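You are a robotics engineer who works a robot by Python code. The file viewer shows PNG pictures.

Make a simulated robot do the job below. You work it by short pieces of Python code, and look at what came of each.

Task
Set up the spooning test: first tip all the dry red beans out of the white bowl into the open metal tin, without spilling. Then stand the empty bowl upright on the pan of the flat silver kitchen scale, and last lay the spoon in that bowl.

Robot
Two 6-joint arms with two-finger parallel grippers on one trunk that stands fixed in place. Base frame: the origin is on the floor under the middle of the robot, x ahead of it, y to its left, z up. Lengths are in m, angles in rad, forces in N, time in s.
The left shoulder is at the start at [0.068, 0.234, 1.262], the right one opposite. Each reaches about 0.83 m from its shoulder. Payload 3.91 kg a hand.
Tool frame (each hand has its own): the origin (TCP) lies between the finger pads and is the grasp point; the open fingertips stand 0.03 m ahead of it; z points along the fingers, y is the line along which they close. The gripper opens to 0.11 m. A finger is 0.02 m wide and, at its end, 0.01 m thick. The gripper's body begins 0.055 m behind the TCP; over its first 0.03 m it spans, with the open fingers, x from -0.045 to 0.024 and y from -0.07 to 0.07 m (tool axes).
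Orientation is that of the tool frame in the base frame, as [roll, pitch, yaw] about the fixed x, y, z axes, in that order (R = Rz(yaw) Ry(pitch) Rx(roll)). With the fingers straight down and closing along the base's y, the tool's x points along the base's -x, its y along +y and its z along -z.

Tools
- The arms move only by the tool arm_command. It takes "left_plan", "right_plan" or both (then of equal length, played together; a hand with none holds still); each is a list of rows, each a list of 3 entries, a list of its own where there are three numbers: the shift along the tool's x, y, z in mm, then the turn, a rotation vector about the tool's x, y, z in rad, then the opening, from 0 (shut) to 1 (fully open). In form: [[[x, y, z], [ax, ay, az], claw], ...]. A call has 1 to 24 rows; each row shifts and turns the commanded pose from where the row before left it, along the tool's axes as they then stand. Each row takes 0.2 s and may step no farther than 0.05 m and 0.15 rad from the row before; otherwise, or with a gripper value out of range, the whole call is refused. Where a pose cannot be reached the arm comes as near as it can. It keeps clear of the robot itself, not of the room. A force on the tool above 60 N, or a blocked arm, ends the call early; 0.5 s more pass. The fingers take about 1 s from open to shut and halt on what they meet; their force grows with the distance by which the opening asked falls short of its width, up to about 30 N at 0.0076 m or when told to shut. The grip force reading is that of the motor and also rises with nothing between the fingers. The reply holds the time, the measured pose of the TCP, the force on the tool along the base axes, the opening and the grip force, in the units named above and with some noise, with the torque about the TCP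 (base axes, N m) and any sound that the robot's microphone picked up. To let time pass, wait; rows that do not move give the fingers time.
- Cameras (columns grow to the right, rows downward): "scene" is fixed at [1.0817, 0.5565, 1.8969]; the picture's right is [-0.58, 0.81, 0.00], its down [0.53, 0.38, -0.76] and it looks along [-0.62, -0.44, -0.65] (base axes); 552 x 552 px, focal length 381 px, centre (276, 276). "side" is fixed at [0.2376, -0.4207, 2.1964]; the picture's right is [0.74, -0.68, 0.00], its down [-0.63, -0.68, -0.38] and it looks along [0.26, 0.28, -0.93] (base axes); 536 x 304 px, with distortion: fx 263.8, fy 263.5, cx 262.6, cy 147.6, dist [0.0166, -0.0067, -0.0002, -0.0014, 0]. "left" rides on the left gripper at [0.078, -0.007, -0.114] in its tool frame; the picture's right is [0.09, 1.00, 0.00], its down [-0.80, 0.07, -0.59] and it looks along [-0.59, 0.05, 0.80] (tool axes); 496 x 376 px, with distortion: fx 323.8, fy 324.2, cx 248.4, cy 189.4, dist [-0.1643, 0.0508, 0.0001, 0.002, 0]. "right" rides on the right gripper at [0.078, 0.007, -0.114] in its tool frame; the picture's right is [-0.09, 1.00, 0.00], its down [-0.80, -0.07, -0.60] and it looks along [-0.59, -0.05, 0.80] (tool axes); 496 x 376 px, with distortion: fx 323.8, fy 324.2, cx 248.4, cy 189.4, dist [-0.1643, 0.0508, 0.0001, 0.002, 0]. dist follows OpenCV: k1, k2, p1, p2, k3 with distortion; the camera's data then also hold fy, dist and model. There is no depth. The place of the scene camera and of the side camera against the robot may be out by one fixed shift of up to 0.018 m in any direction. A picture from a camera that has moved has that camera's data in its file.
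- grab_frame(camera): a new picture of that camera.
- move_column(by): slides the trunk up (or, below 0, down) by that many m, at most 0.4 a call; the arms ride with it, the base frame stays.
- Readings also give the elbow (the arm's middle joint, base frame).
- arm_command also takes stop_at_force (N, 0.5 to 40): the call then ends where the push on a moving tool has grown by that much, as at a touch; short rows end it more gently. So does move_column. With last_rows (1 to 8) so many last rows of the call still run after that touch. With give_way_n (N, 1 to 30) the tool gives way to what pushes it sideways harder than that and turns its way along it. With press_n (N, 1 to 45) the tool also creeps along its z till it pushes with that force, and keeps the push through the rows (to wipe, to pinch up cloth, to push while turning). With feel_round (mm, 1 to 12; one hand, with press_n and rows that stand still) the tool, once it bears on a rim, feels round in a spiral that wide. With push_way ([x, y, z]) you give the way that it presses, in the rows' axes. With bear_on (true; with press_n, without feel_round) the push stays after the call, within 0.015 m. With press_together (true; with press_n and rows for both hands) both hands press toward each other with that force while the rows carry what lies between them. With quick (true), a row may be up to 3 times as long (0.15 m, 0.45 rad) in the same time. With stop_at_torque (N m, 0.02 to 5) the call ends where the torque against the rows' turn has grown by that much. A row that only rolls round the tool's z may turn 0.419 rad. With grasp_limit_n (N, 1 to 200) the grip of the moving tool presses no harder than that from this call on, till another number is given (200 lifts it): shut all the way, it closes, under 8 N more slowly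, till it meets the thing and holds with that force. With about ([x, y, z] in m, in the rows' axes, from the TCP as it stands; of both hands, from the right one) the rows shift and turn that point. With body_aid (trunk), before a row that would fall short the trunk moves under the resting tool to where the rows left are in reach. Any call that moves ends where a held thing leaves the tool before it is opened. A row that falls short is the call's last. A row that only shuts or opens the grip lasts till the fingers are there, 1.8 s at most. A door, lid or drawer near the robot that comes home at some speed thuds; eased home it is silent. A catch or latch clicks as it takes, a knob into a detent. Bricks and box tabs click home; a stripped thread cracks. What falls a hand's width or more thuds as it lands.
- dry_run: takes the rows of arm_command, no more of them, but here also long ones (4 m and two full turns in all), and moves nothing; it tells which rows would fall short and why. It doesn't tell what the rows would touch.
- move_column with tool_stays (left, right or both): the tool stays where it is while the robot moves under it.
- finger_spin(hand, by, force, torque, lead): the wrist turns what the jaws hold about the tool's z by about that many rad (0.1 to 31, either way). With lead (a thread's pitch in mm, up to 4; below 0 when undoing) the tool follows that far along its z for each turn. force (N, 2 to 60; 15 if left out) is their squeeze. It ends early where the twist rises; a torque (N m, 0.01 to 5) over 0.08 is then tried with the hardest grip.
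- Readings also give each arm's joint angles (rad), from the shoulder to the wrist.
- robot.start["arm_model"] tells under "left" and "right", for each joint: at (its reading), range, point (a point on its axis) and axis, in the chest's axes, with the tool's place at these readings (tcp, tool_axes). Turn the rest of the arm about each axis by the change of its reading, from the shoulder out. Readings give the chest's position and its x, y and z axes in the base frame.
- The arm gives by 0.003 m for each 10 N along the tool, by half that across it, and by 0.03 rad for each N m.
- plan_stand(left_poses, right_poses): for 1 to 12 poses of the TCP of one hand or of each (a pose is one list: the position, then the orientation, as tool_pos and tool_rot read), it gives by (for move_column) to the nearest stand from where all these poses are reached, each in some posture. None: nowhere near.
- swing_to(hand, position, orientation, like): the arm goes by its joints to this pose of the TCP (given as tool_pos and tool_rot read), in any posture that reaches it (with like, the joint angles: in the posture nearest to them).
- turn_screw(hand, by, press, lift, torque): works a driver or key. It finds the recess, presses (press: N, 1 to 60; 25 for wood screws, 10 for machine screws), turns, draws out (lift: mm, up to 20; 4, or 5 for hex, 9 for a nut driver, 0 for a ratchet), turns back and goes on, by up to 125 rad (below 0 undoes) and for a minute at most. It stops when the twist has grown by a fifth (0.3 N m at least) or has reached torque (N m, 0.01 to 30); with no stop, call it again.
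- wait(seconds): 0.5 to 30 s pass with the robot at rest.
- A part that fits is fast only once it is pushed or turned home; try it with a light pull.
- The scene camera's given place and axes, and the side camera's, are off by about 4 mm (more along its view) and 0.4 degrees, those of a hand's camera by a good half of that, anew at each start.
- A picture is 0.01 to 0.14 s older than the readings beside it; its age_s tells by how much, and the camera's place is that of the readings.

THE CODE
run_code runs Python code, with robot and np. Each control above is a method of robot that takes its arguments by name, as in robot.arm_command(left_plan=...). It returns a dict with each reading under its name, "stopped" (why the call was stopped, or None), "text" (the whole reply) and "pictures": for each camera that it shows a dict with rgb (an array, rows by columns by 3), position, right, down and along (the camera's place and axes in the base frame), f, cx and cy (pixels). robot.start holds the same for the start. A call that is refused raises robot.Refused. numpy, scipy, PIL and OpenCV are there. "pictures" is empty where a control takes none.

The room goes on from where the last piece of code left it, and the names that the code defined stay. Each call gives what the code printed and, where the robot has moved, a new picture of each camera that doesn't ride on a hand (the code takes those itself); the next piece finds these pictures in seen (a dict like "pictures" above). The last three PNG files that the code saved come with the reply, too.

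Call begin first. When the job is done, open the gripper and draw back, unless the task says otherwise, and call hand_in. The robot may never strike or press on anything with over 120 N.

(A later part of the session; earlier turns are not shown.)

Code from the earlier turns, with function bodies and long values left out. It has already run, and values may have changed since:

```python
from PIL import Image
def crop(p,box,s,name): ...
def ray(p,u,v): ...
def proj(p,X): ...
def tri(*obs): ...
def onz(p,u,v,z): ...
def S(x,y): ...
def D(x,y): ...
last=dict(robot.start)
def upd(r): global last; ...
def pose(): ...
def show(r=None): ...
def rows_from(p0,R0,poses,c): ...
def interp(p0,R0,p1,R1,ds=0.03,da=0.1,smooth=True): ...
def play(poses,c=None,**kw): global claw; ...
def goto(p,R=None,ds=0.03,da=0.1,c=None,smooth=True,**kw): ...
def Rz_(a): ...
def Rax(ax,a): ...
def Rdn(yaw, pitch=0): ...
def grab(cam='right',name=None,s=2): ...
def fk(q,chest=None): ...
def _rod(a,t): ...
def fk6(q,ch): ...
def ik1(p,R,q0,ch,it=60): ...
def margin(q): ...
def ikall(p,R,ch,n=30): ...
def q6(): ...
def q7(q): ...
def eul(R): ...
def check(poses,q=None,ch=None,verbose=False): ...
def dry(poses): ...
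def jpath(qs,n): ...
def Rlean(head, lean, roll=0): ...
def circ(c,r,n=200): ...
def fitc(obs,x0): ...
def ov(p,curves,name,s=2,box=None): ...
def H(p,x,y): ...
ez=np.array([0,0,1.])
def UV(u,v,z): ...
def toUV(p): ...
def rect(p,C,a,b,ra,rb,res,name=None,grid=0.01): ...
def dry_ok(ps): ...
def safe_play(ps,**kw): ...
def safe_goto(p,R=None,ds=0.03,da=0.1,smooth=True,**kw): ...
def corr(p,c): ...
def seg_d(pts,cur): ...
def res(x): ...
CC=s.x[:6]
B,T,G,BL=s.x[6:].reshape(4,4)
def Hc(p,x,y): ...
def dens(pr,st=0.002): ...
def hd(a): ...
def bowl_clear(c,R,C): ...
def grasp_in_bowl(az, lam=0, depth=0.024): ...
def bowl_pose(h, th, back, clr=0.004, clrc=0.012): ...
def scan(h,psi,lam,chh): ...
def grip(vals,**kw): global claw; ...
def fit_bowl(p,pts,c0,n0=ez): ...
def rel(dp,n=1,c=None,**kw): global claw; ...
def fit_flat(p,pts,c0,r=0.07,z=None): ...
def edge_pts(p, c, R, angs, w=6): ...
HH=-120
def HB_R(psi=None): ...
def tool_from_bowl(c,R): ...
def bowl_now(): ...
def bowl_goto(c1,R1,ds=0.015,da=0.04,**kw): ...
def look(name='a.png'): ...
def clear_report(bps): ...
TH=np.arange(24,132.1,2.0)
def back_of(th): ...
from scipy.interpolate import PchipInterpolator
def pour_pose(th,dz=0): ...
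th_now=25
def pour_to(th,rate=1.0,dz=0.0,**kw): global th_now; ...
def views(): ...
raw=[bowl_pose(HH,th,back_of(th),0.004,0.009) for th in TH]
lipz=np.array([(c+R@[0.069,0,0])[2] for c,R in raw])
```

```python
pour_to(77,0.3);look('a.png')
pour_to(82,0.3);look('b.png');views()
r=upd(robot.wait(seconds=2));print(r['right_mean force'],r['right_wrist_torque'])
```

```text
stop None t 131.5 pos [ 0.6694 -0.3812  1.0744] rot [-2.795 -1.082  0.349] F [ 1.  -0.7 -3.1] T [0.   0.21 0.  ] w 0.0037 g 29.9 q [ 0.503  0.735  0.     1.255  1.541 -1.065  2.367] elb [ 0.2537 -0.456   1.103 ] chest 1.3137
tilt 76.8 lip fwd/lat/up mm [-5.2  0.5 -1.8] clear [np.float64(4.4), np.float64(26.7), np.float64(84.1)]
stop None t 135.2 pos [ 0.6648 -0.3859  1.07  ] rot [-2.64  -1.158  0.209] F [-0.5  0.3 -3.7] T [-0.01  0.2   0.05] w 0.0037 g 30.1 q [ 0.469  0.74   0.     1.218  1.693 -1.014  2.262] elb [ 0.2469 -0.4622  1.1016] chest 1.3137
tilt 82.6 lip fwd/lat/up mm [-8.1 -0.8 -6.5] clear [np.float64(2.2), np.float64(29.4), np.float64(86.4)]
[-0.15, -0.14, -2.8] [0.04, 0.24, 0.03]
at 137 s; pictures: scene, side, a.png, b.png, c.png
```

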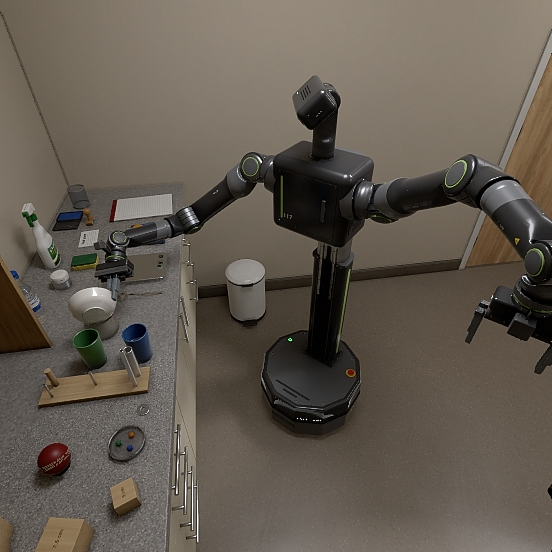

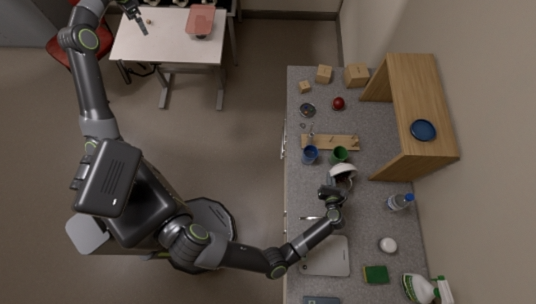

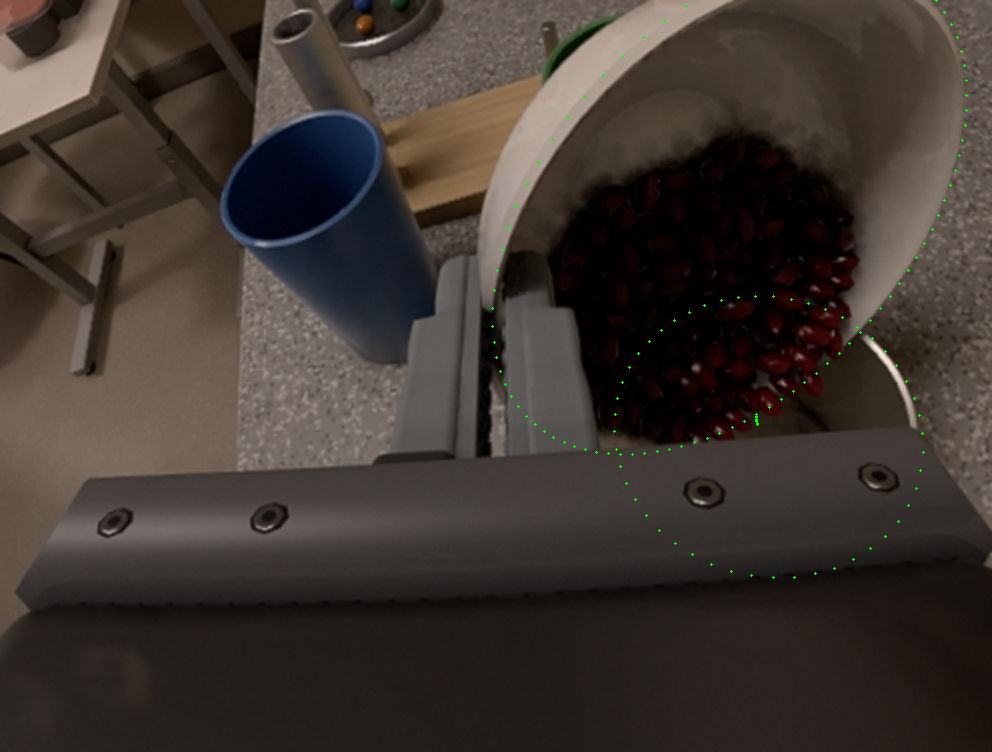

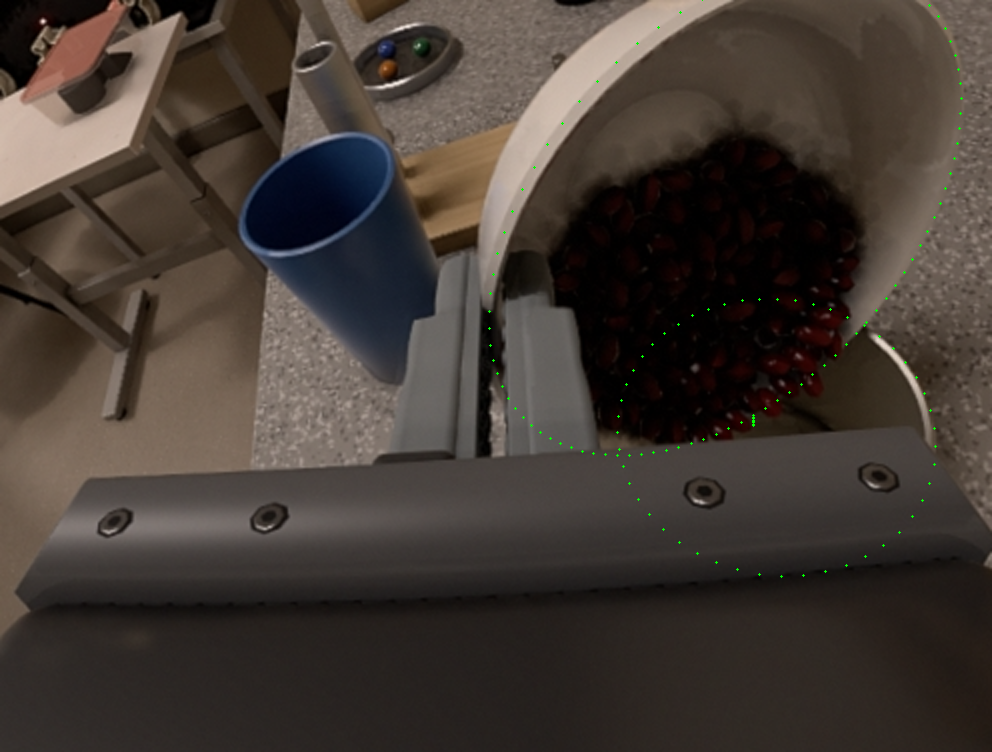

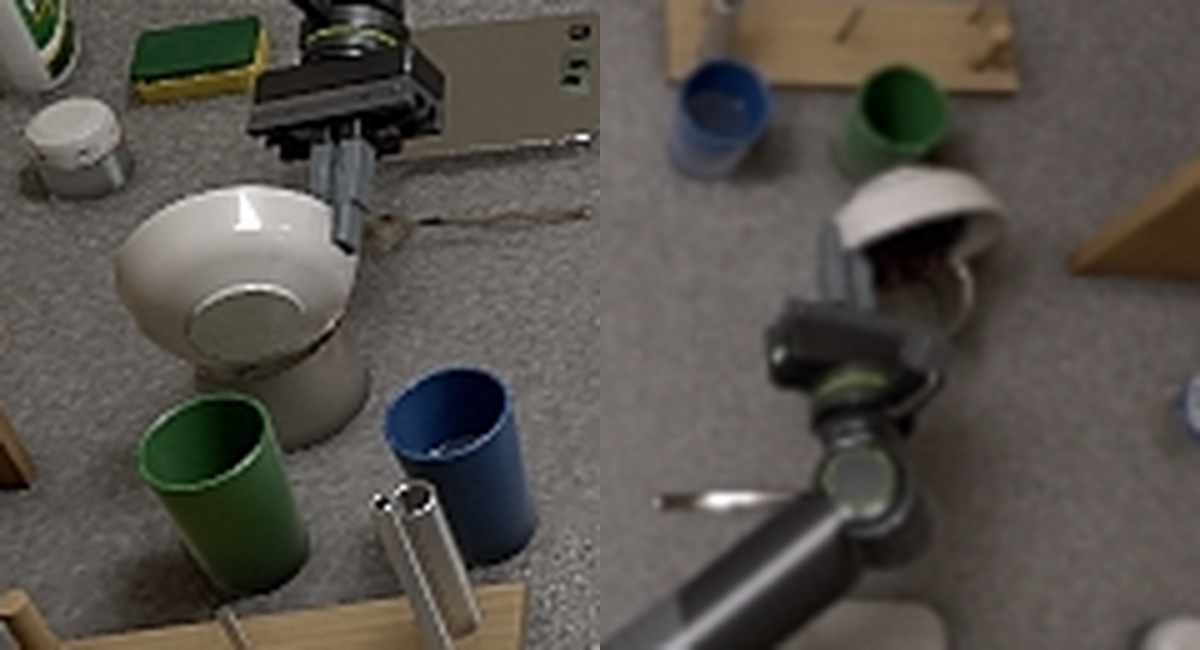

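```python
def look(name='a.png',gam=0.6):
    V=grab();c,R=bowl_now();W=corr(V,CC);W['rgb']=(255*(V['rgb']/255.)**gam).astype(np.uint8)
    ov(W,[c+circ([0,0,0],0.07,60)@R.T,(c+R@[0.07,0,0])[None]+np.linspace(0,0.006,8)[:,None]*R[:,0],circ(T[:3],T[3],40)],name);return V
pour_to(88,0.26);look('a.png')
pour_to(94,0.26);look('b.png');views()
r=upd(robot.wait(seconds=2));print(r['right_mean force'],r['right_wrist_torque'])
```

```text
stop None t 142.2 pos [ 0.6604 -0.3965  1.0671] rot [-2.441 -1.212  0.024] F [ 0.4  0.5 -3.6] T [0.06 0.22 0.01] w 0.0037 g 30.0 q [ 0.452  0.747  0.     1.162  1.847 -0.997  2.152] elb [ 0.241  -0.4612  1.0963] chest 1.3152
tilt 87.9 lip fwd/lat/up mm [-5.   0.6 -9.3] clear [np.float64(4.6), np.float64(37.4), np.float64(94.8)]
stop None t 147.6 pos [ 0.6569 -0.4057  1.0633] rot [-2.138 -1.251 -0.261] F [ 0.2  0.2 -2.5] T [ 0.    0.22 -0.02] w 0.0037 g 29.7 q [ 0.433  0.744  0.     1.1    2.018 -0.997  2.026] elb [ 0.2384 -0.4633  1.0957] chest 1.3152
tilt 94.1 lip fwd/lat/up mm [ -5.1   1.7 -12.1] clear [np.float64(3.0), np.float64(43.0), np.float64(101.3)]
[-0.19, 0.11, -2.86] [0.01, 0.21, 0.02]
at 150 s; pictures: scene, side, a.png, b.png, c.png
```

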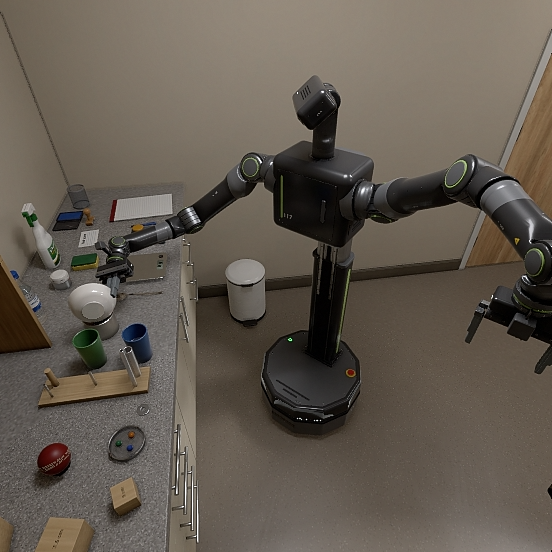

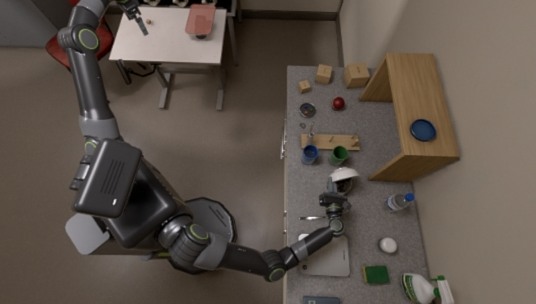

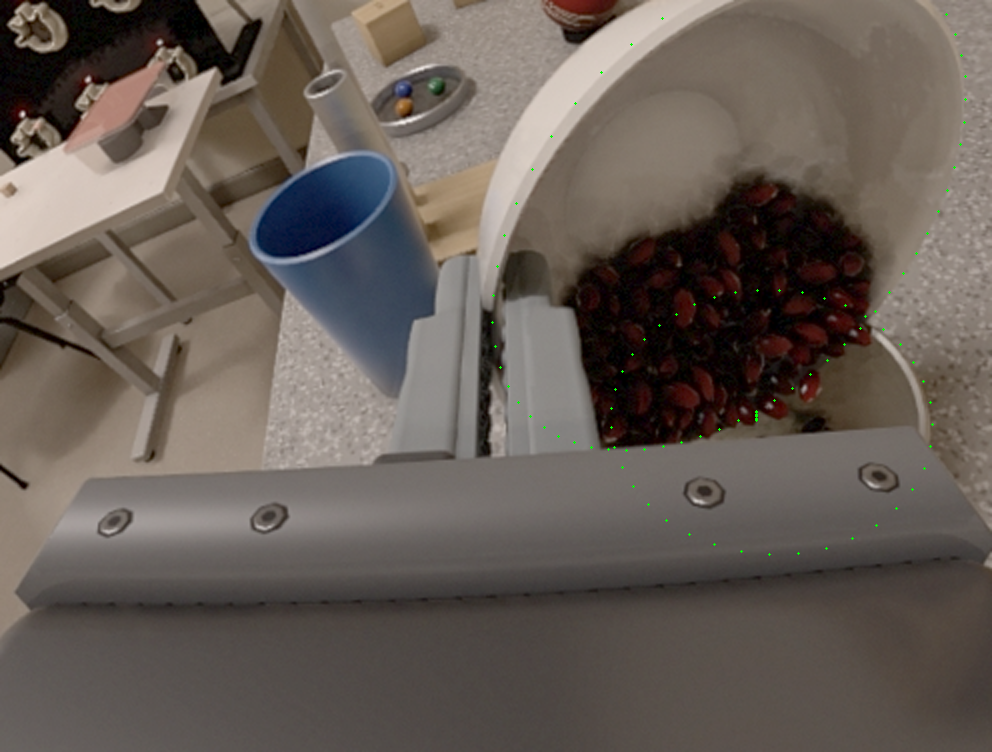

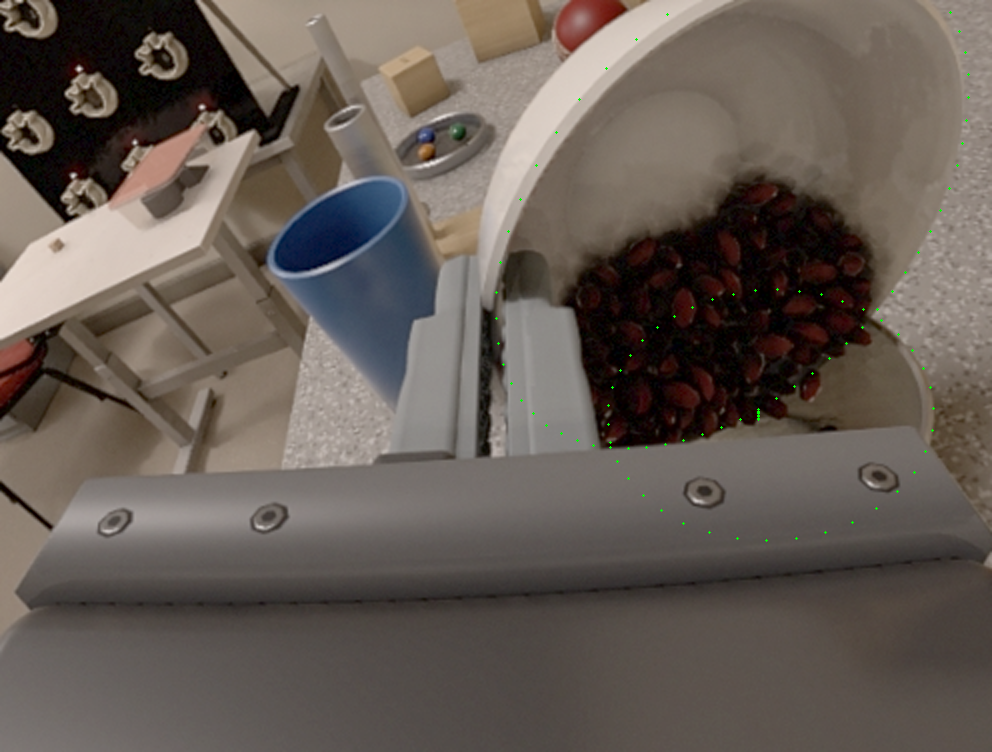

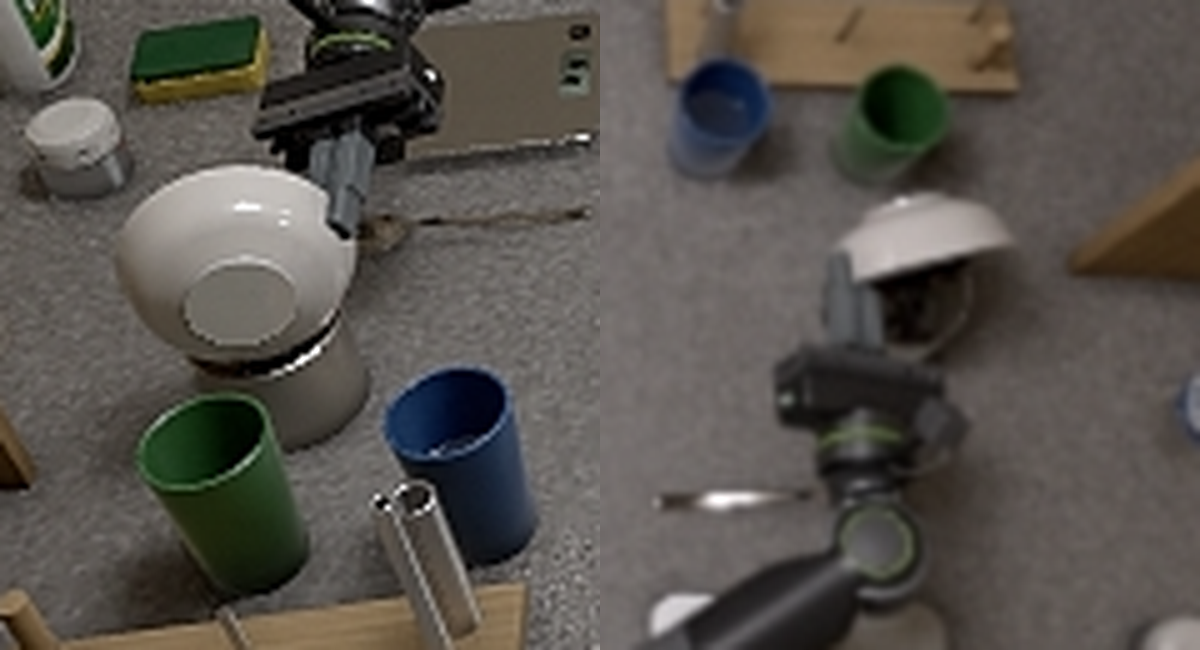

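```python
V=grab();c,R=bowl_now();Vc=corr(V,CC)
pin=np.array([(66.5,0),(63,-11),(59.5,-21),(55,-29),(46,-36),(36,-41),(0,-44)])/1000
def hit(u,v,off=0.003):
    o,d=ray(Vc,u/2-.25,v/2-.25);o=R.T@(o-c);d=R.T@d
    for t in np.arange(0.15,0.35,0.0005):
        x=o+d*t
        if x[2]<0.0:
            rr=np.interp(x[2],pin[::-1,1]+off*0.5,pin[::-1,0]-off,left=0)
            if np.hypot(x[0],x[1])>rr: break
    X=c+R@x-T[:3];return np.round(x*1000),np.round([X@hd(HH)*1e3,X@hd(HH+90)*1e3,X[2]*1e3])
for uv in [(862,300),(852,263),(850,325),(825,220),(765,195),(590,298),(605,275),(600,400),(612,430),(640,400),(600,350)]:
    print(uv,*hit(*uv))
W=dict(Vc);W['rgb']=(255*(V['rgb']/255.)**0.5).astype(np.uint8)
ov(W,[circ(T[:3],T[3],90)],'a.png',4,(270,70,496,250))
```

```text
(862, 300) [46. 42. -2.] [-6. 44. 10.]
(852, 263) [ 39.  45. -11.] [-14.  47.  19.]
(850, 325) [52. 36. -0.] [-4. 38.  4.]
(825, 220) [ 29.  45. -25.] [-27.  47.  29.]
(765, 195) [ 20.  31. -38.] [-39.  33.  40.]
(590, 298) [ 22. -35. -35.] [-37. -33.  38.]
(605, 275) [ 20. -27. -39.] [-41. -25.  40.]
(600, 400) [ 36. -48.  -9.] [-12. -46.  22.]
(612, 430) [ 39. -50.  -0.] [ -3. -48.  18.]
(640, 400) [ 48. -36. -11.] [-14. -34.  10.]
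(600, 350) [ 35. -39. -26.] [-29. -38.  23.]
at 150 s; pictures: a.png
```

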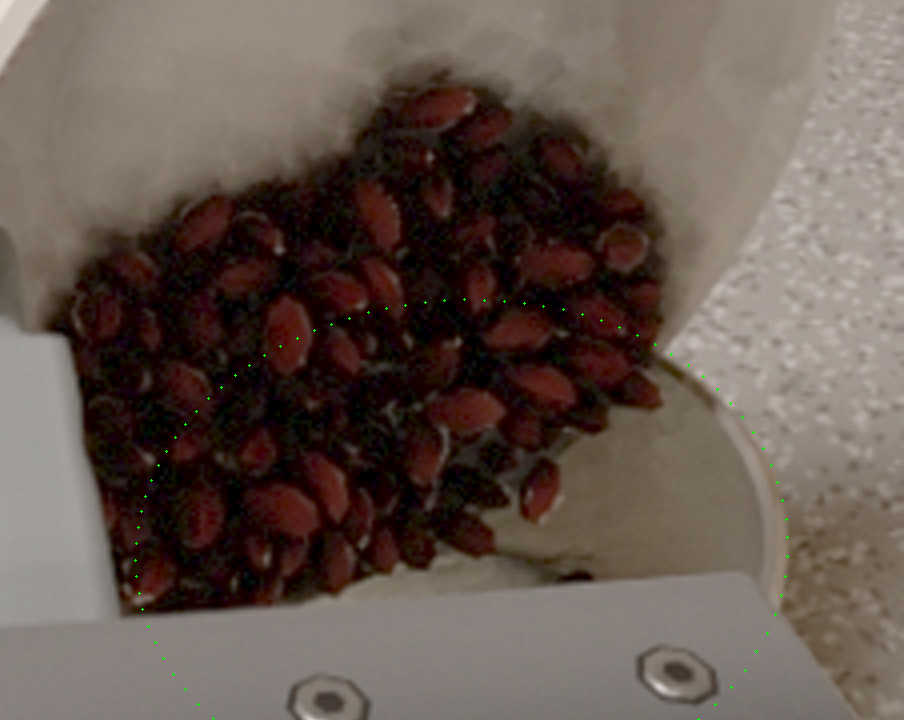

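```python
pour_to(98,0.2);look('a.png')
pour_to(102,0.2);look('b.png');views()
r=upd(robot.wait(seconds=2));print(r['right_mean force'],r['right_wrist_torque'])
```

```text
stop None t 153.7 pos [ 0.6513 -0.4087  1.0632] rot [-1.945 -1.264 -0.446] F [-0.6  1.  -3.2] T [0.01 0.2  0.02] w 0.0037 g 29.8 q [ 0.419  0.74   0.     1.073  2.114 -1.004  1.96 ] elb [ 0.23   -0.4614  1.0905] chest 1.3152
tilt 97.5 lip fwd/lat/up mm [ -5.   -1.4 -10.8] clear [np.float64(4.3), np.float64(46.8), np.float64(103.3)]
stop None t 157.9 pos [ 0.6489 -0.4148  1.0576] rot [-1.679 -1.258 -0.699] F [ 0.5  0.2 -1. ] T [ 0.01  0.19 -0.01] w 0.0037 g 30.0 q [ 0.419  0.728  0.     1.007  2.229 -1.028  1.868] elb [ 0.2306 -0.4591  1.0918] chest 1.3152
tilt 102.2 lip fwd/lat/up mm [ -5.7  -0.6 -14.4] clear [np.float64(2.0), np.float64(50.3), np.float64(107.3)]
[0.03, 0.25, -2.12] [0.0, 0.14, -0.01]
at 160 s; pictures: scene, side, a.png, b.png, c.png
```

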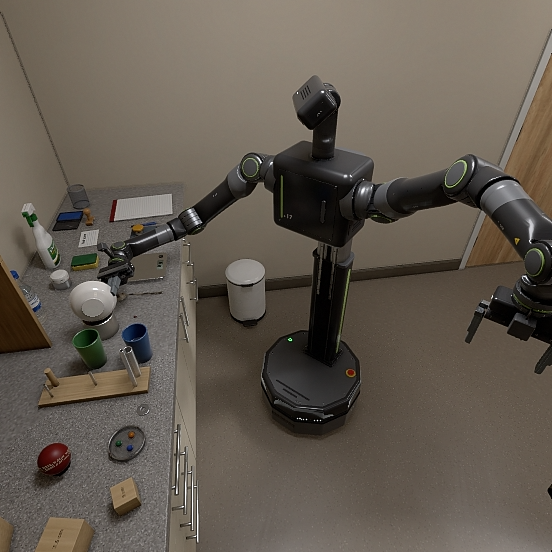

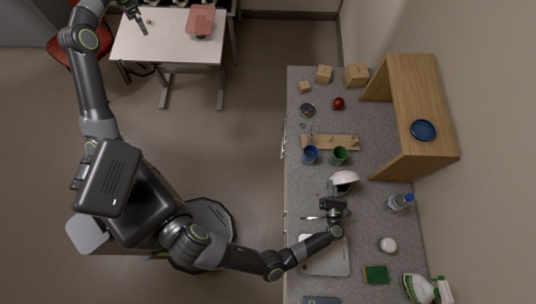

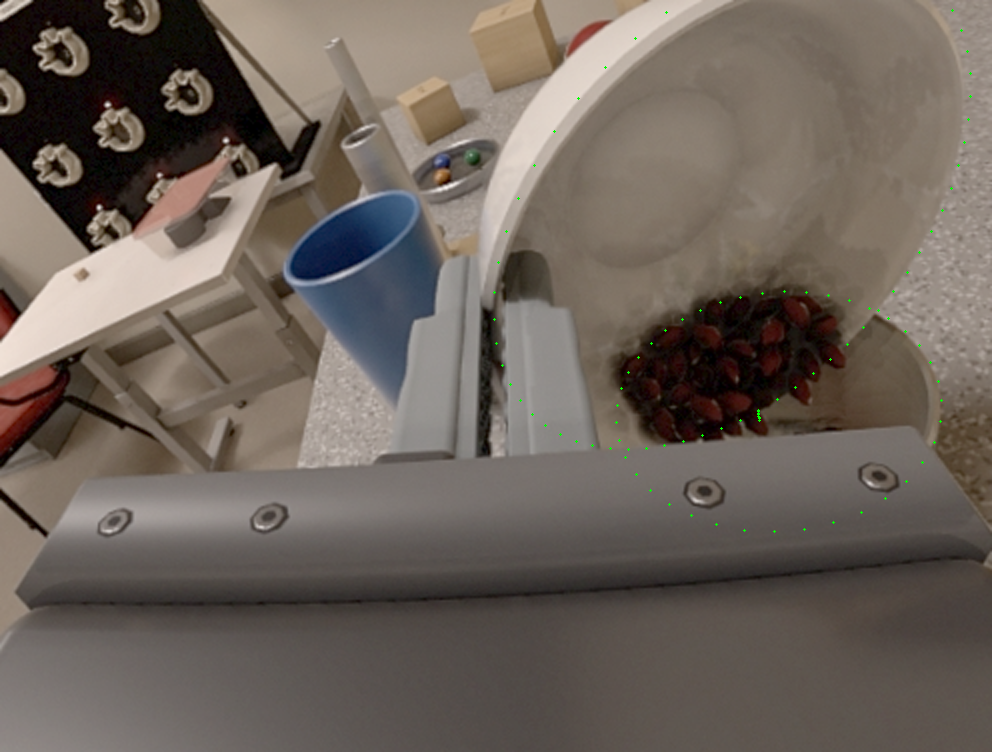

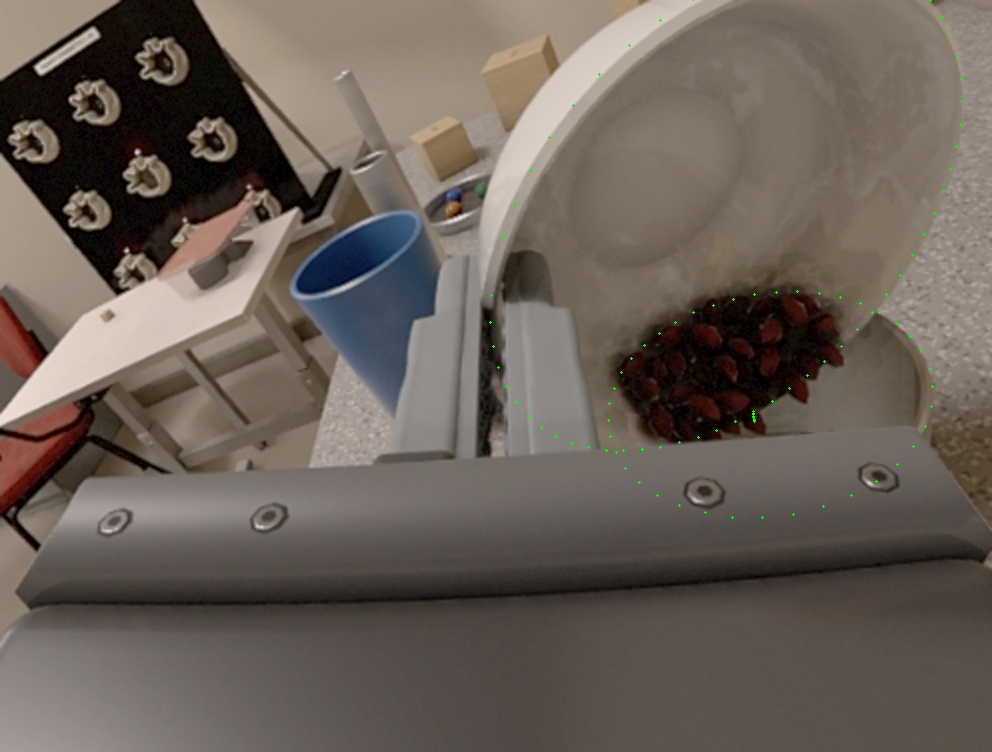

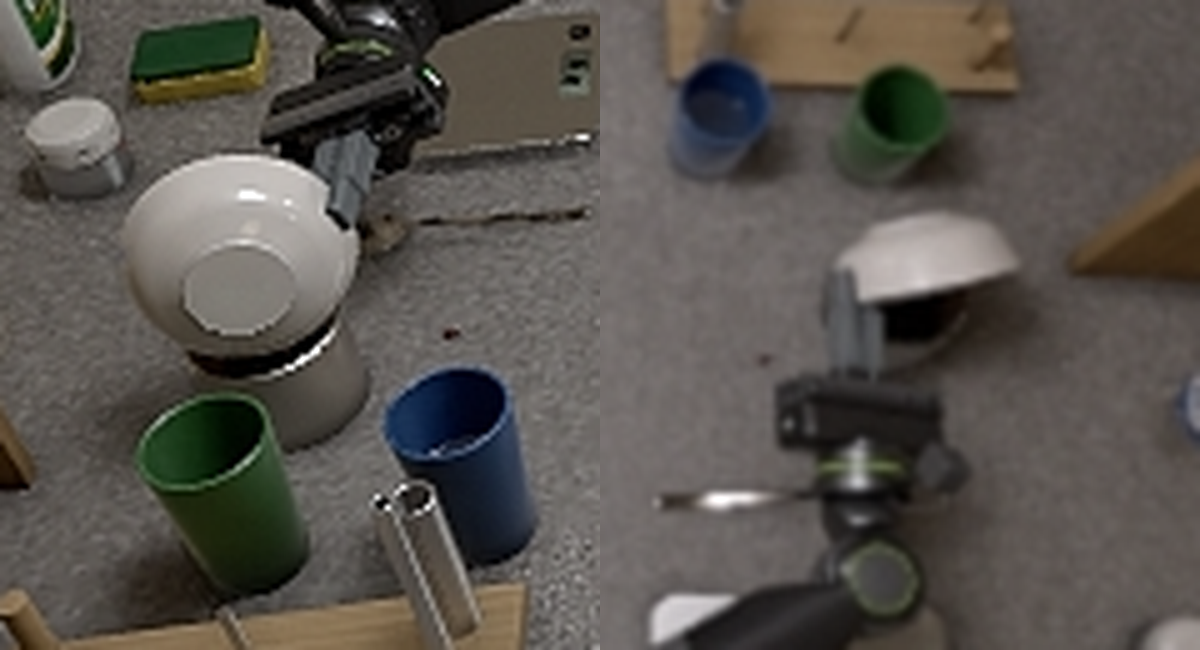

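```python
pour_to(107,0.25);pour_to(111,0.25);look('a.png')
pour_to(116,0.3);look('b.png');views()
r=upd(robot.wait(seconds=2));print(r['right_mean force'],r['right_wrist_torque'])
f=fk(last['right_joint angles']);print([toUV(x) for x in f[2][3:]])
```

```text
stop None t 164.3 pos [ 0.6453 -0.4222  1.0597] rot [-1.43  -1.235 -0.935] F [ 0.1 -0.7 -1.7] T [0.02 0.18 0.  ] w 0.0035 g 30.0 q [ 0.415  0.724  0.     0.955  2.342 -1.068  1.792] elb [ 0.2317 -0.4566  1.089 ] chest 1.3152
tilt 106.9 lip fwd/lat/up mm [-4.5  0.1 -9.5] clear [np.float64(5.6), np.float64(56.0), np.float64(112.6)]
stop None t 168.6 pos [ 0.6413 -0.4251  1.0532] rot [-1.227 -1.2   -1.128] F [ 0.9  0.8 -2.8] T [-0.02  0.18  0.  ] w 0.0035 g 29.6 q [ 0.426  0.705  0.     0.876  2.436 -1.124  1.712] elb [ 0.2363 -0.4496  1.0884] chest 1.3152
tilt 111.4 lip fwd/lat/up mm [ -6.2  -1.5 -12.7] clear [np.float64(2.1), np.float64(58.9), np.float64(113.9)]
stop None t 172.2 pos [ 0.6372 -0.4341  1.0525] rot [-1.069 -1.148 -1.271] F [-0.1  0.1 -2.2] T [-0.03  0.17  0.02] w 0.0035 g 29.7 q [ 0.442  0.696  0.     0.796  2.525 -1.194  1.656] elb [ 0.2399 -0.4472  1.0859] chest 1.3152
tilt 116.0 lip fwd/lat/up mm [-2.9 -0.9 -9.9] clear [np.float64(4.2), np.float64(66.7), np.float64(120.8)]
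[0.03, -0.11, -2.27] [0.0, 0.17, -0.02]
[array([ 0.49  , -0.1469,  1.0857]), array([ 0.5759, -0.1226,  1.0532]), array([ 0.7534, -0.0449,  1.017 ]), array([0.7545, 0.009 , 1.028 ])]
at 174 s; pictures: scene, side, a.png, b.png, c.png
```

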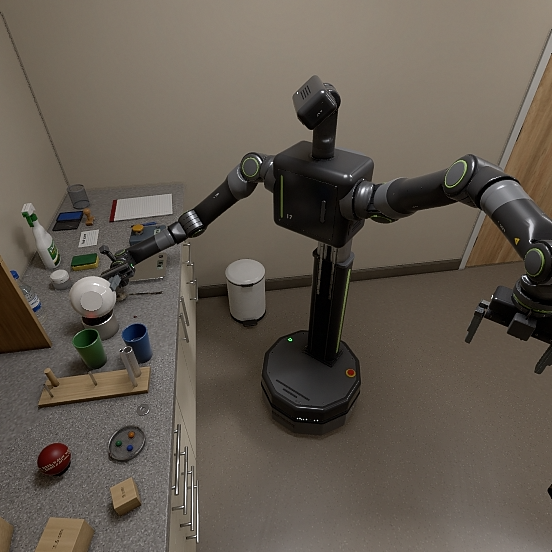

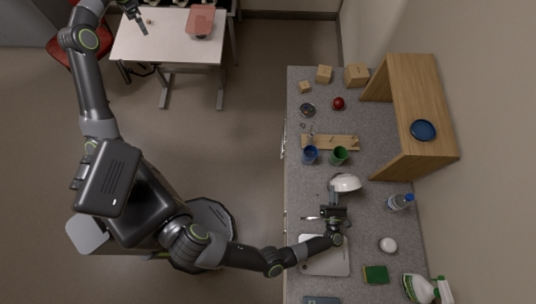

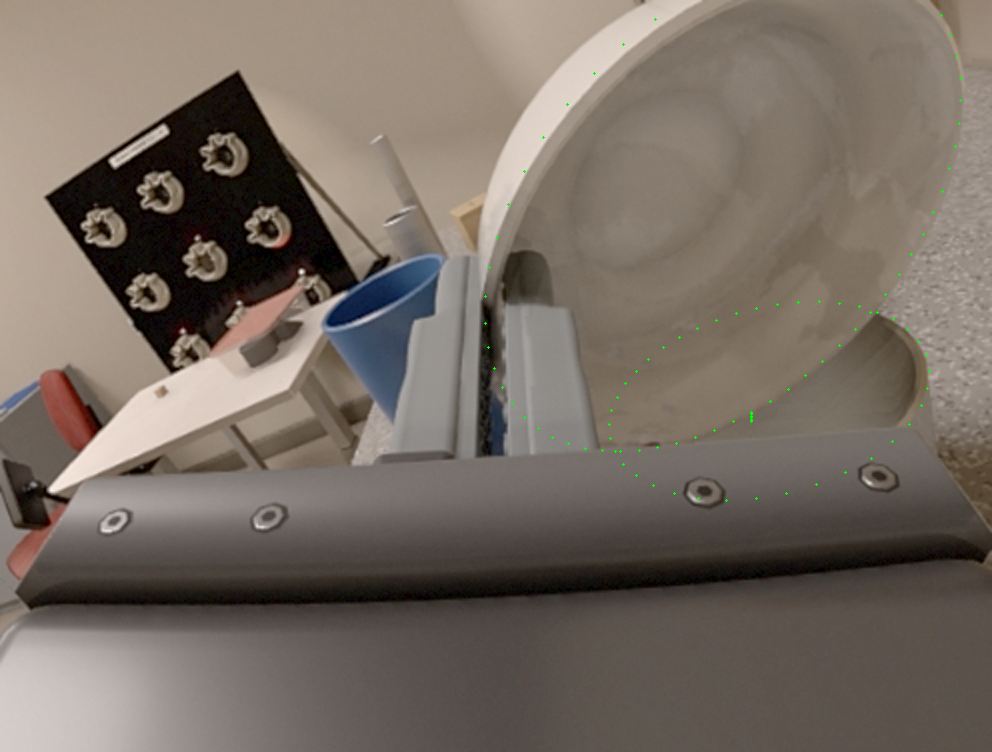

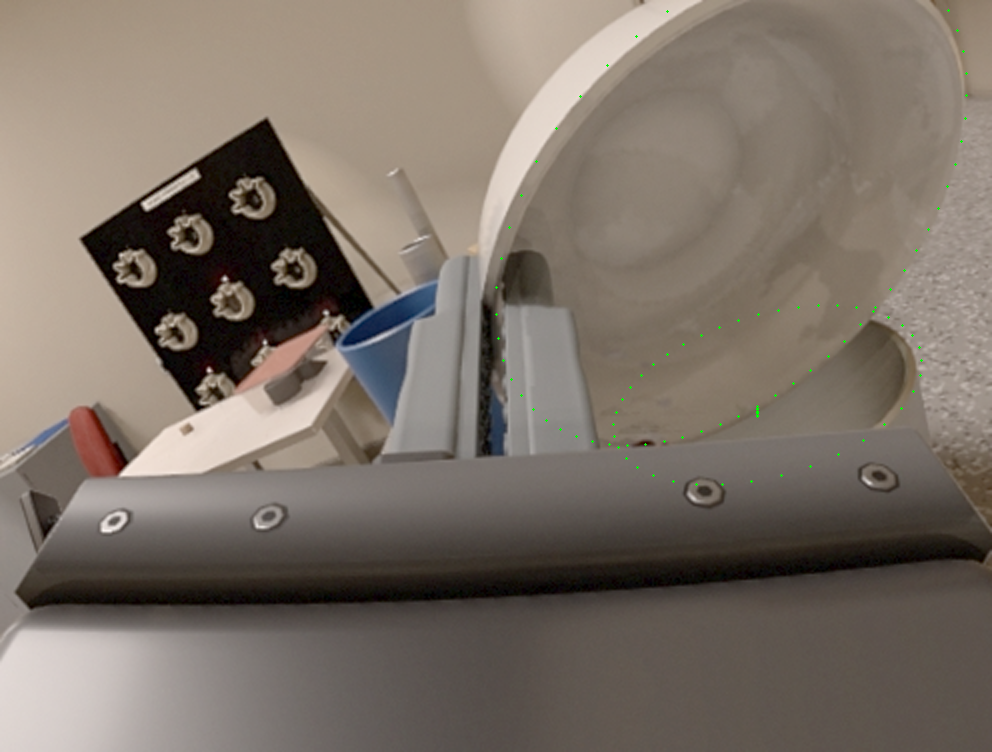

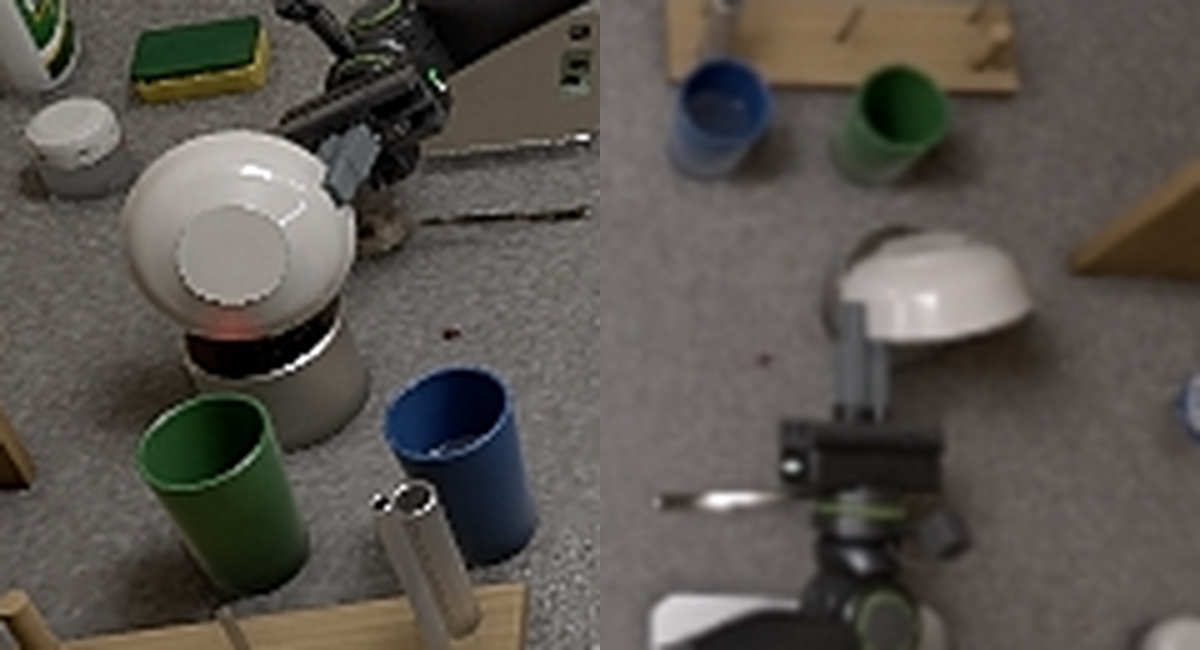

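```python
Vs=[grab() for _ in range(4)]
avg=np.mean([v['rgb'].astype(float) for v in Vs],0)
W=corr(Vs[-1],CC);W['rgb']=(255*(avg/255.)**0.6).astype(np.uint8)
c,R=bowl_now()
ov(W,[circ(T[:3],T[3],120),c+circ([0,0,0],0.07,120)@R.T],'a.png',10,(280,190,380,240))
o,d=ray(W,645/2,443/2)
for t in np.arange(0.15,0.22,0.005):
    X=o+d*t-T[:3];x=R.T@(o+d*t-c);print(round(t,3),np.round([X@hd(HH)*1e3,X@hd(HH+90)*1e3,X[2]*1e3]),'r_tin',round(np.hypot(*X[:2])*1e3),'bowl r,z',round(np.hypot(*x[:2])*1e3),round(x[2]*1e3))
def avgpic(cam,n=6):
    Vs=[grab(cam) for _ in range(n)];W=dict(Vs[-1]);W['rgb']=(255*(np.mean([v['rgb'].astype(float) for v in Vs],0)/255.)**0.7).astype(np.uint8);return W
crop(avgpic('side'),(310,160,370,215),14,'b.png')
crop(avgpic('scene'),(70,285,145,345),12,'c.png')
```

```text
0.15 [ 52. -51.  33.] r_tin 73 bowl r,z 51 30
0.155 [ 48. -50.  30.] r_tin 69 bowl r,z 51 28
0.16 [ 44. -49.  27.] r_tin 66 bowl r,z 51 25
0.165 [ 39. -49.  25.] r_tin 63 bowl r,z 52 23
0.17 [ 35. -48.  22.] r_tin 59 bowl r,z 53 20
0.175 [ 31. -47.  19.] r_tin 56 bowl r,z 54 18
0.18 [ 27. -46.  17.] r_tin 54 bowl r,z 56 15
0.185 [ 23. -46.  14.] r_tin 51 bowl r,z 58 12
0.19 [ 19. -45.  11.] r_tin 49 bowl r,z 60 10
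0.195 [ 14. -44.   9.] r_tin 46 bowl r,z 62 7
0.2 [ 10. -43.   6.] r_tin 45 bowl r,z 65 5
0.205 [  6. -43.   3.] r_tin 43 bowl r,z 68 2
0.21 [  2. -42.   1.] r_tin 42 bowl r,z 71 0
0.215 [ -2. -41.  -2.] r_tin 41 bowl r,z 74 -3
0.22 [ -6. -40.  -5.] r_tin 41 bowl r,z 77 -6
at 174 s; pictures: a.png, b.png, c.png
```

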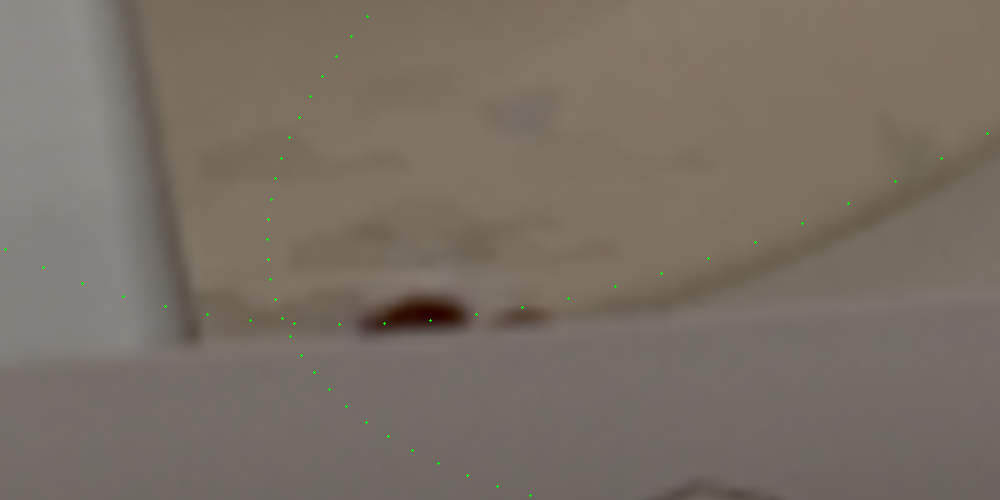

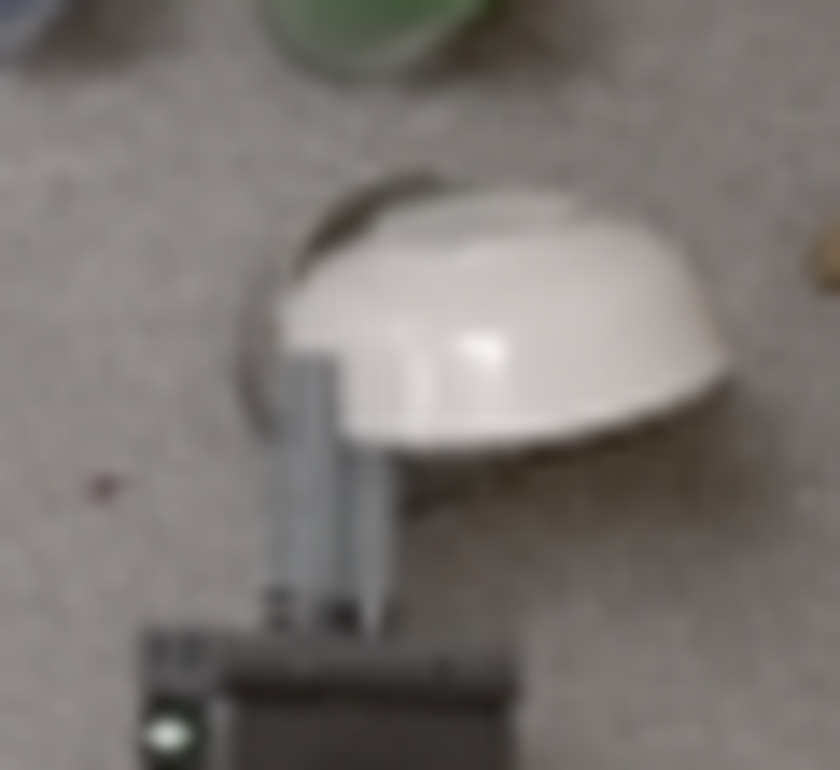

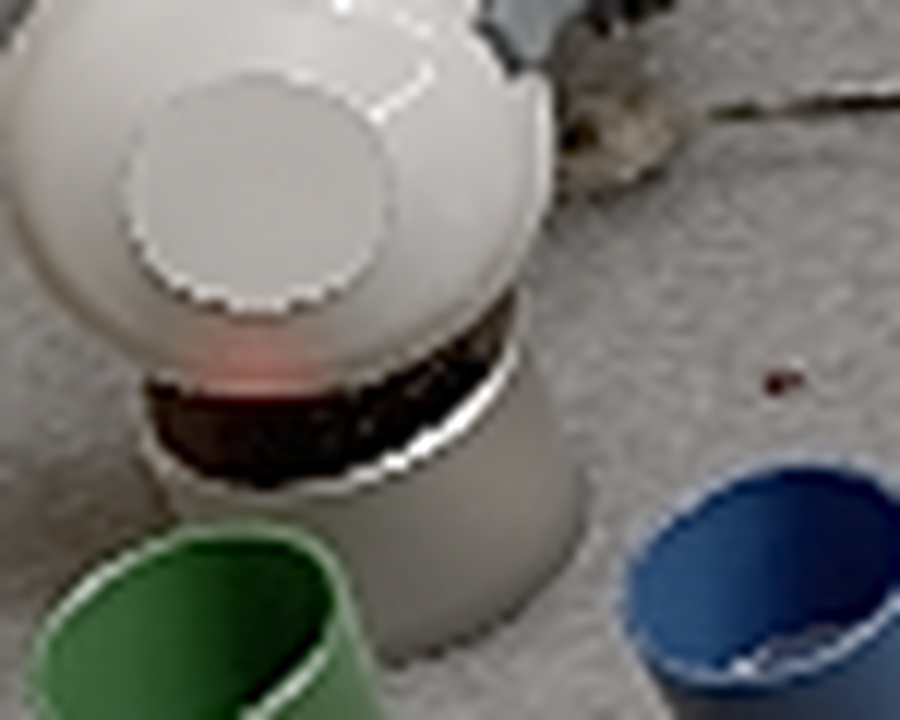

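```python
c,R=bowl_now()
c1=c+hd(HH+90)*0.005+ez*0.005-hd(HH)*0.003
print(clear_report(interp(c,R,c1,R,0.001)))
bowl_goto(c1,R,ds=0.001);look('a.png')
c2=c1+hd(HH+90)*0.006+ez*0.008-hd(HH)*0.006
print(clear_report(interp(c1,R,c2,R,0.001)))
bowl_goto(c2,R,ds=0.002);r=upd(robot.wait(seconds=1));look('b.png');views()
```

```text
[np.float64(4.3), np.float64(63.0), np.float64(120.4)]
stop None t 176.7 pos [ 0.6445 -0.4351  1.0549] rot [-1.07  -1.148 -1.271] F [ 0.2 -0.4 -2.1] T [0.02 0.2  0.02] w 0.0035 g 30.3 q [ 0.464  0.695  0.     0.771  2.515 -1.199  1.66 ] elb [ 0.2482 -0.4466  1.0888] chest 1.3152
[np.float64(6.5), np.float64(56.1), np.float64(118.1)]
stop None t 178.9 pos [ 0.6516 -0.4324  1.0684] rot [-1.07  -1.148 -1.271] F [-0.9  0.4 -3. ] T [ 0.    0.17 -0.04] w 0.0035 g 30.3 q [ 0.475  0.698  0.     0.794  2.505 -1.176  1.686] elb [ 0.2491 -0.4486  1.0916] chest 1.3152
at 180 s; pictures: scene, side, a.png, b.png, c.png
```

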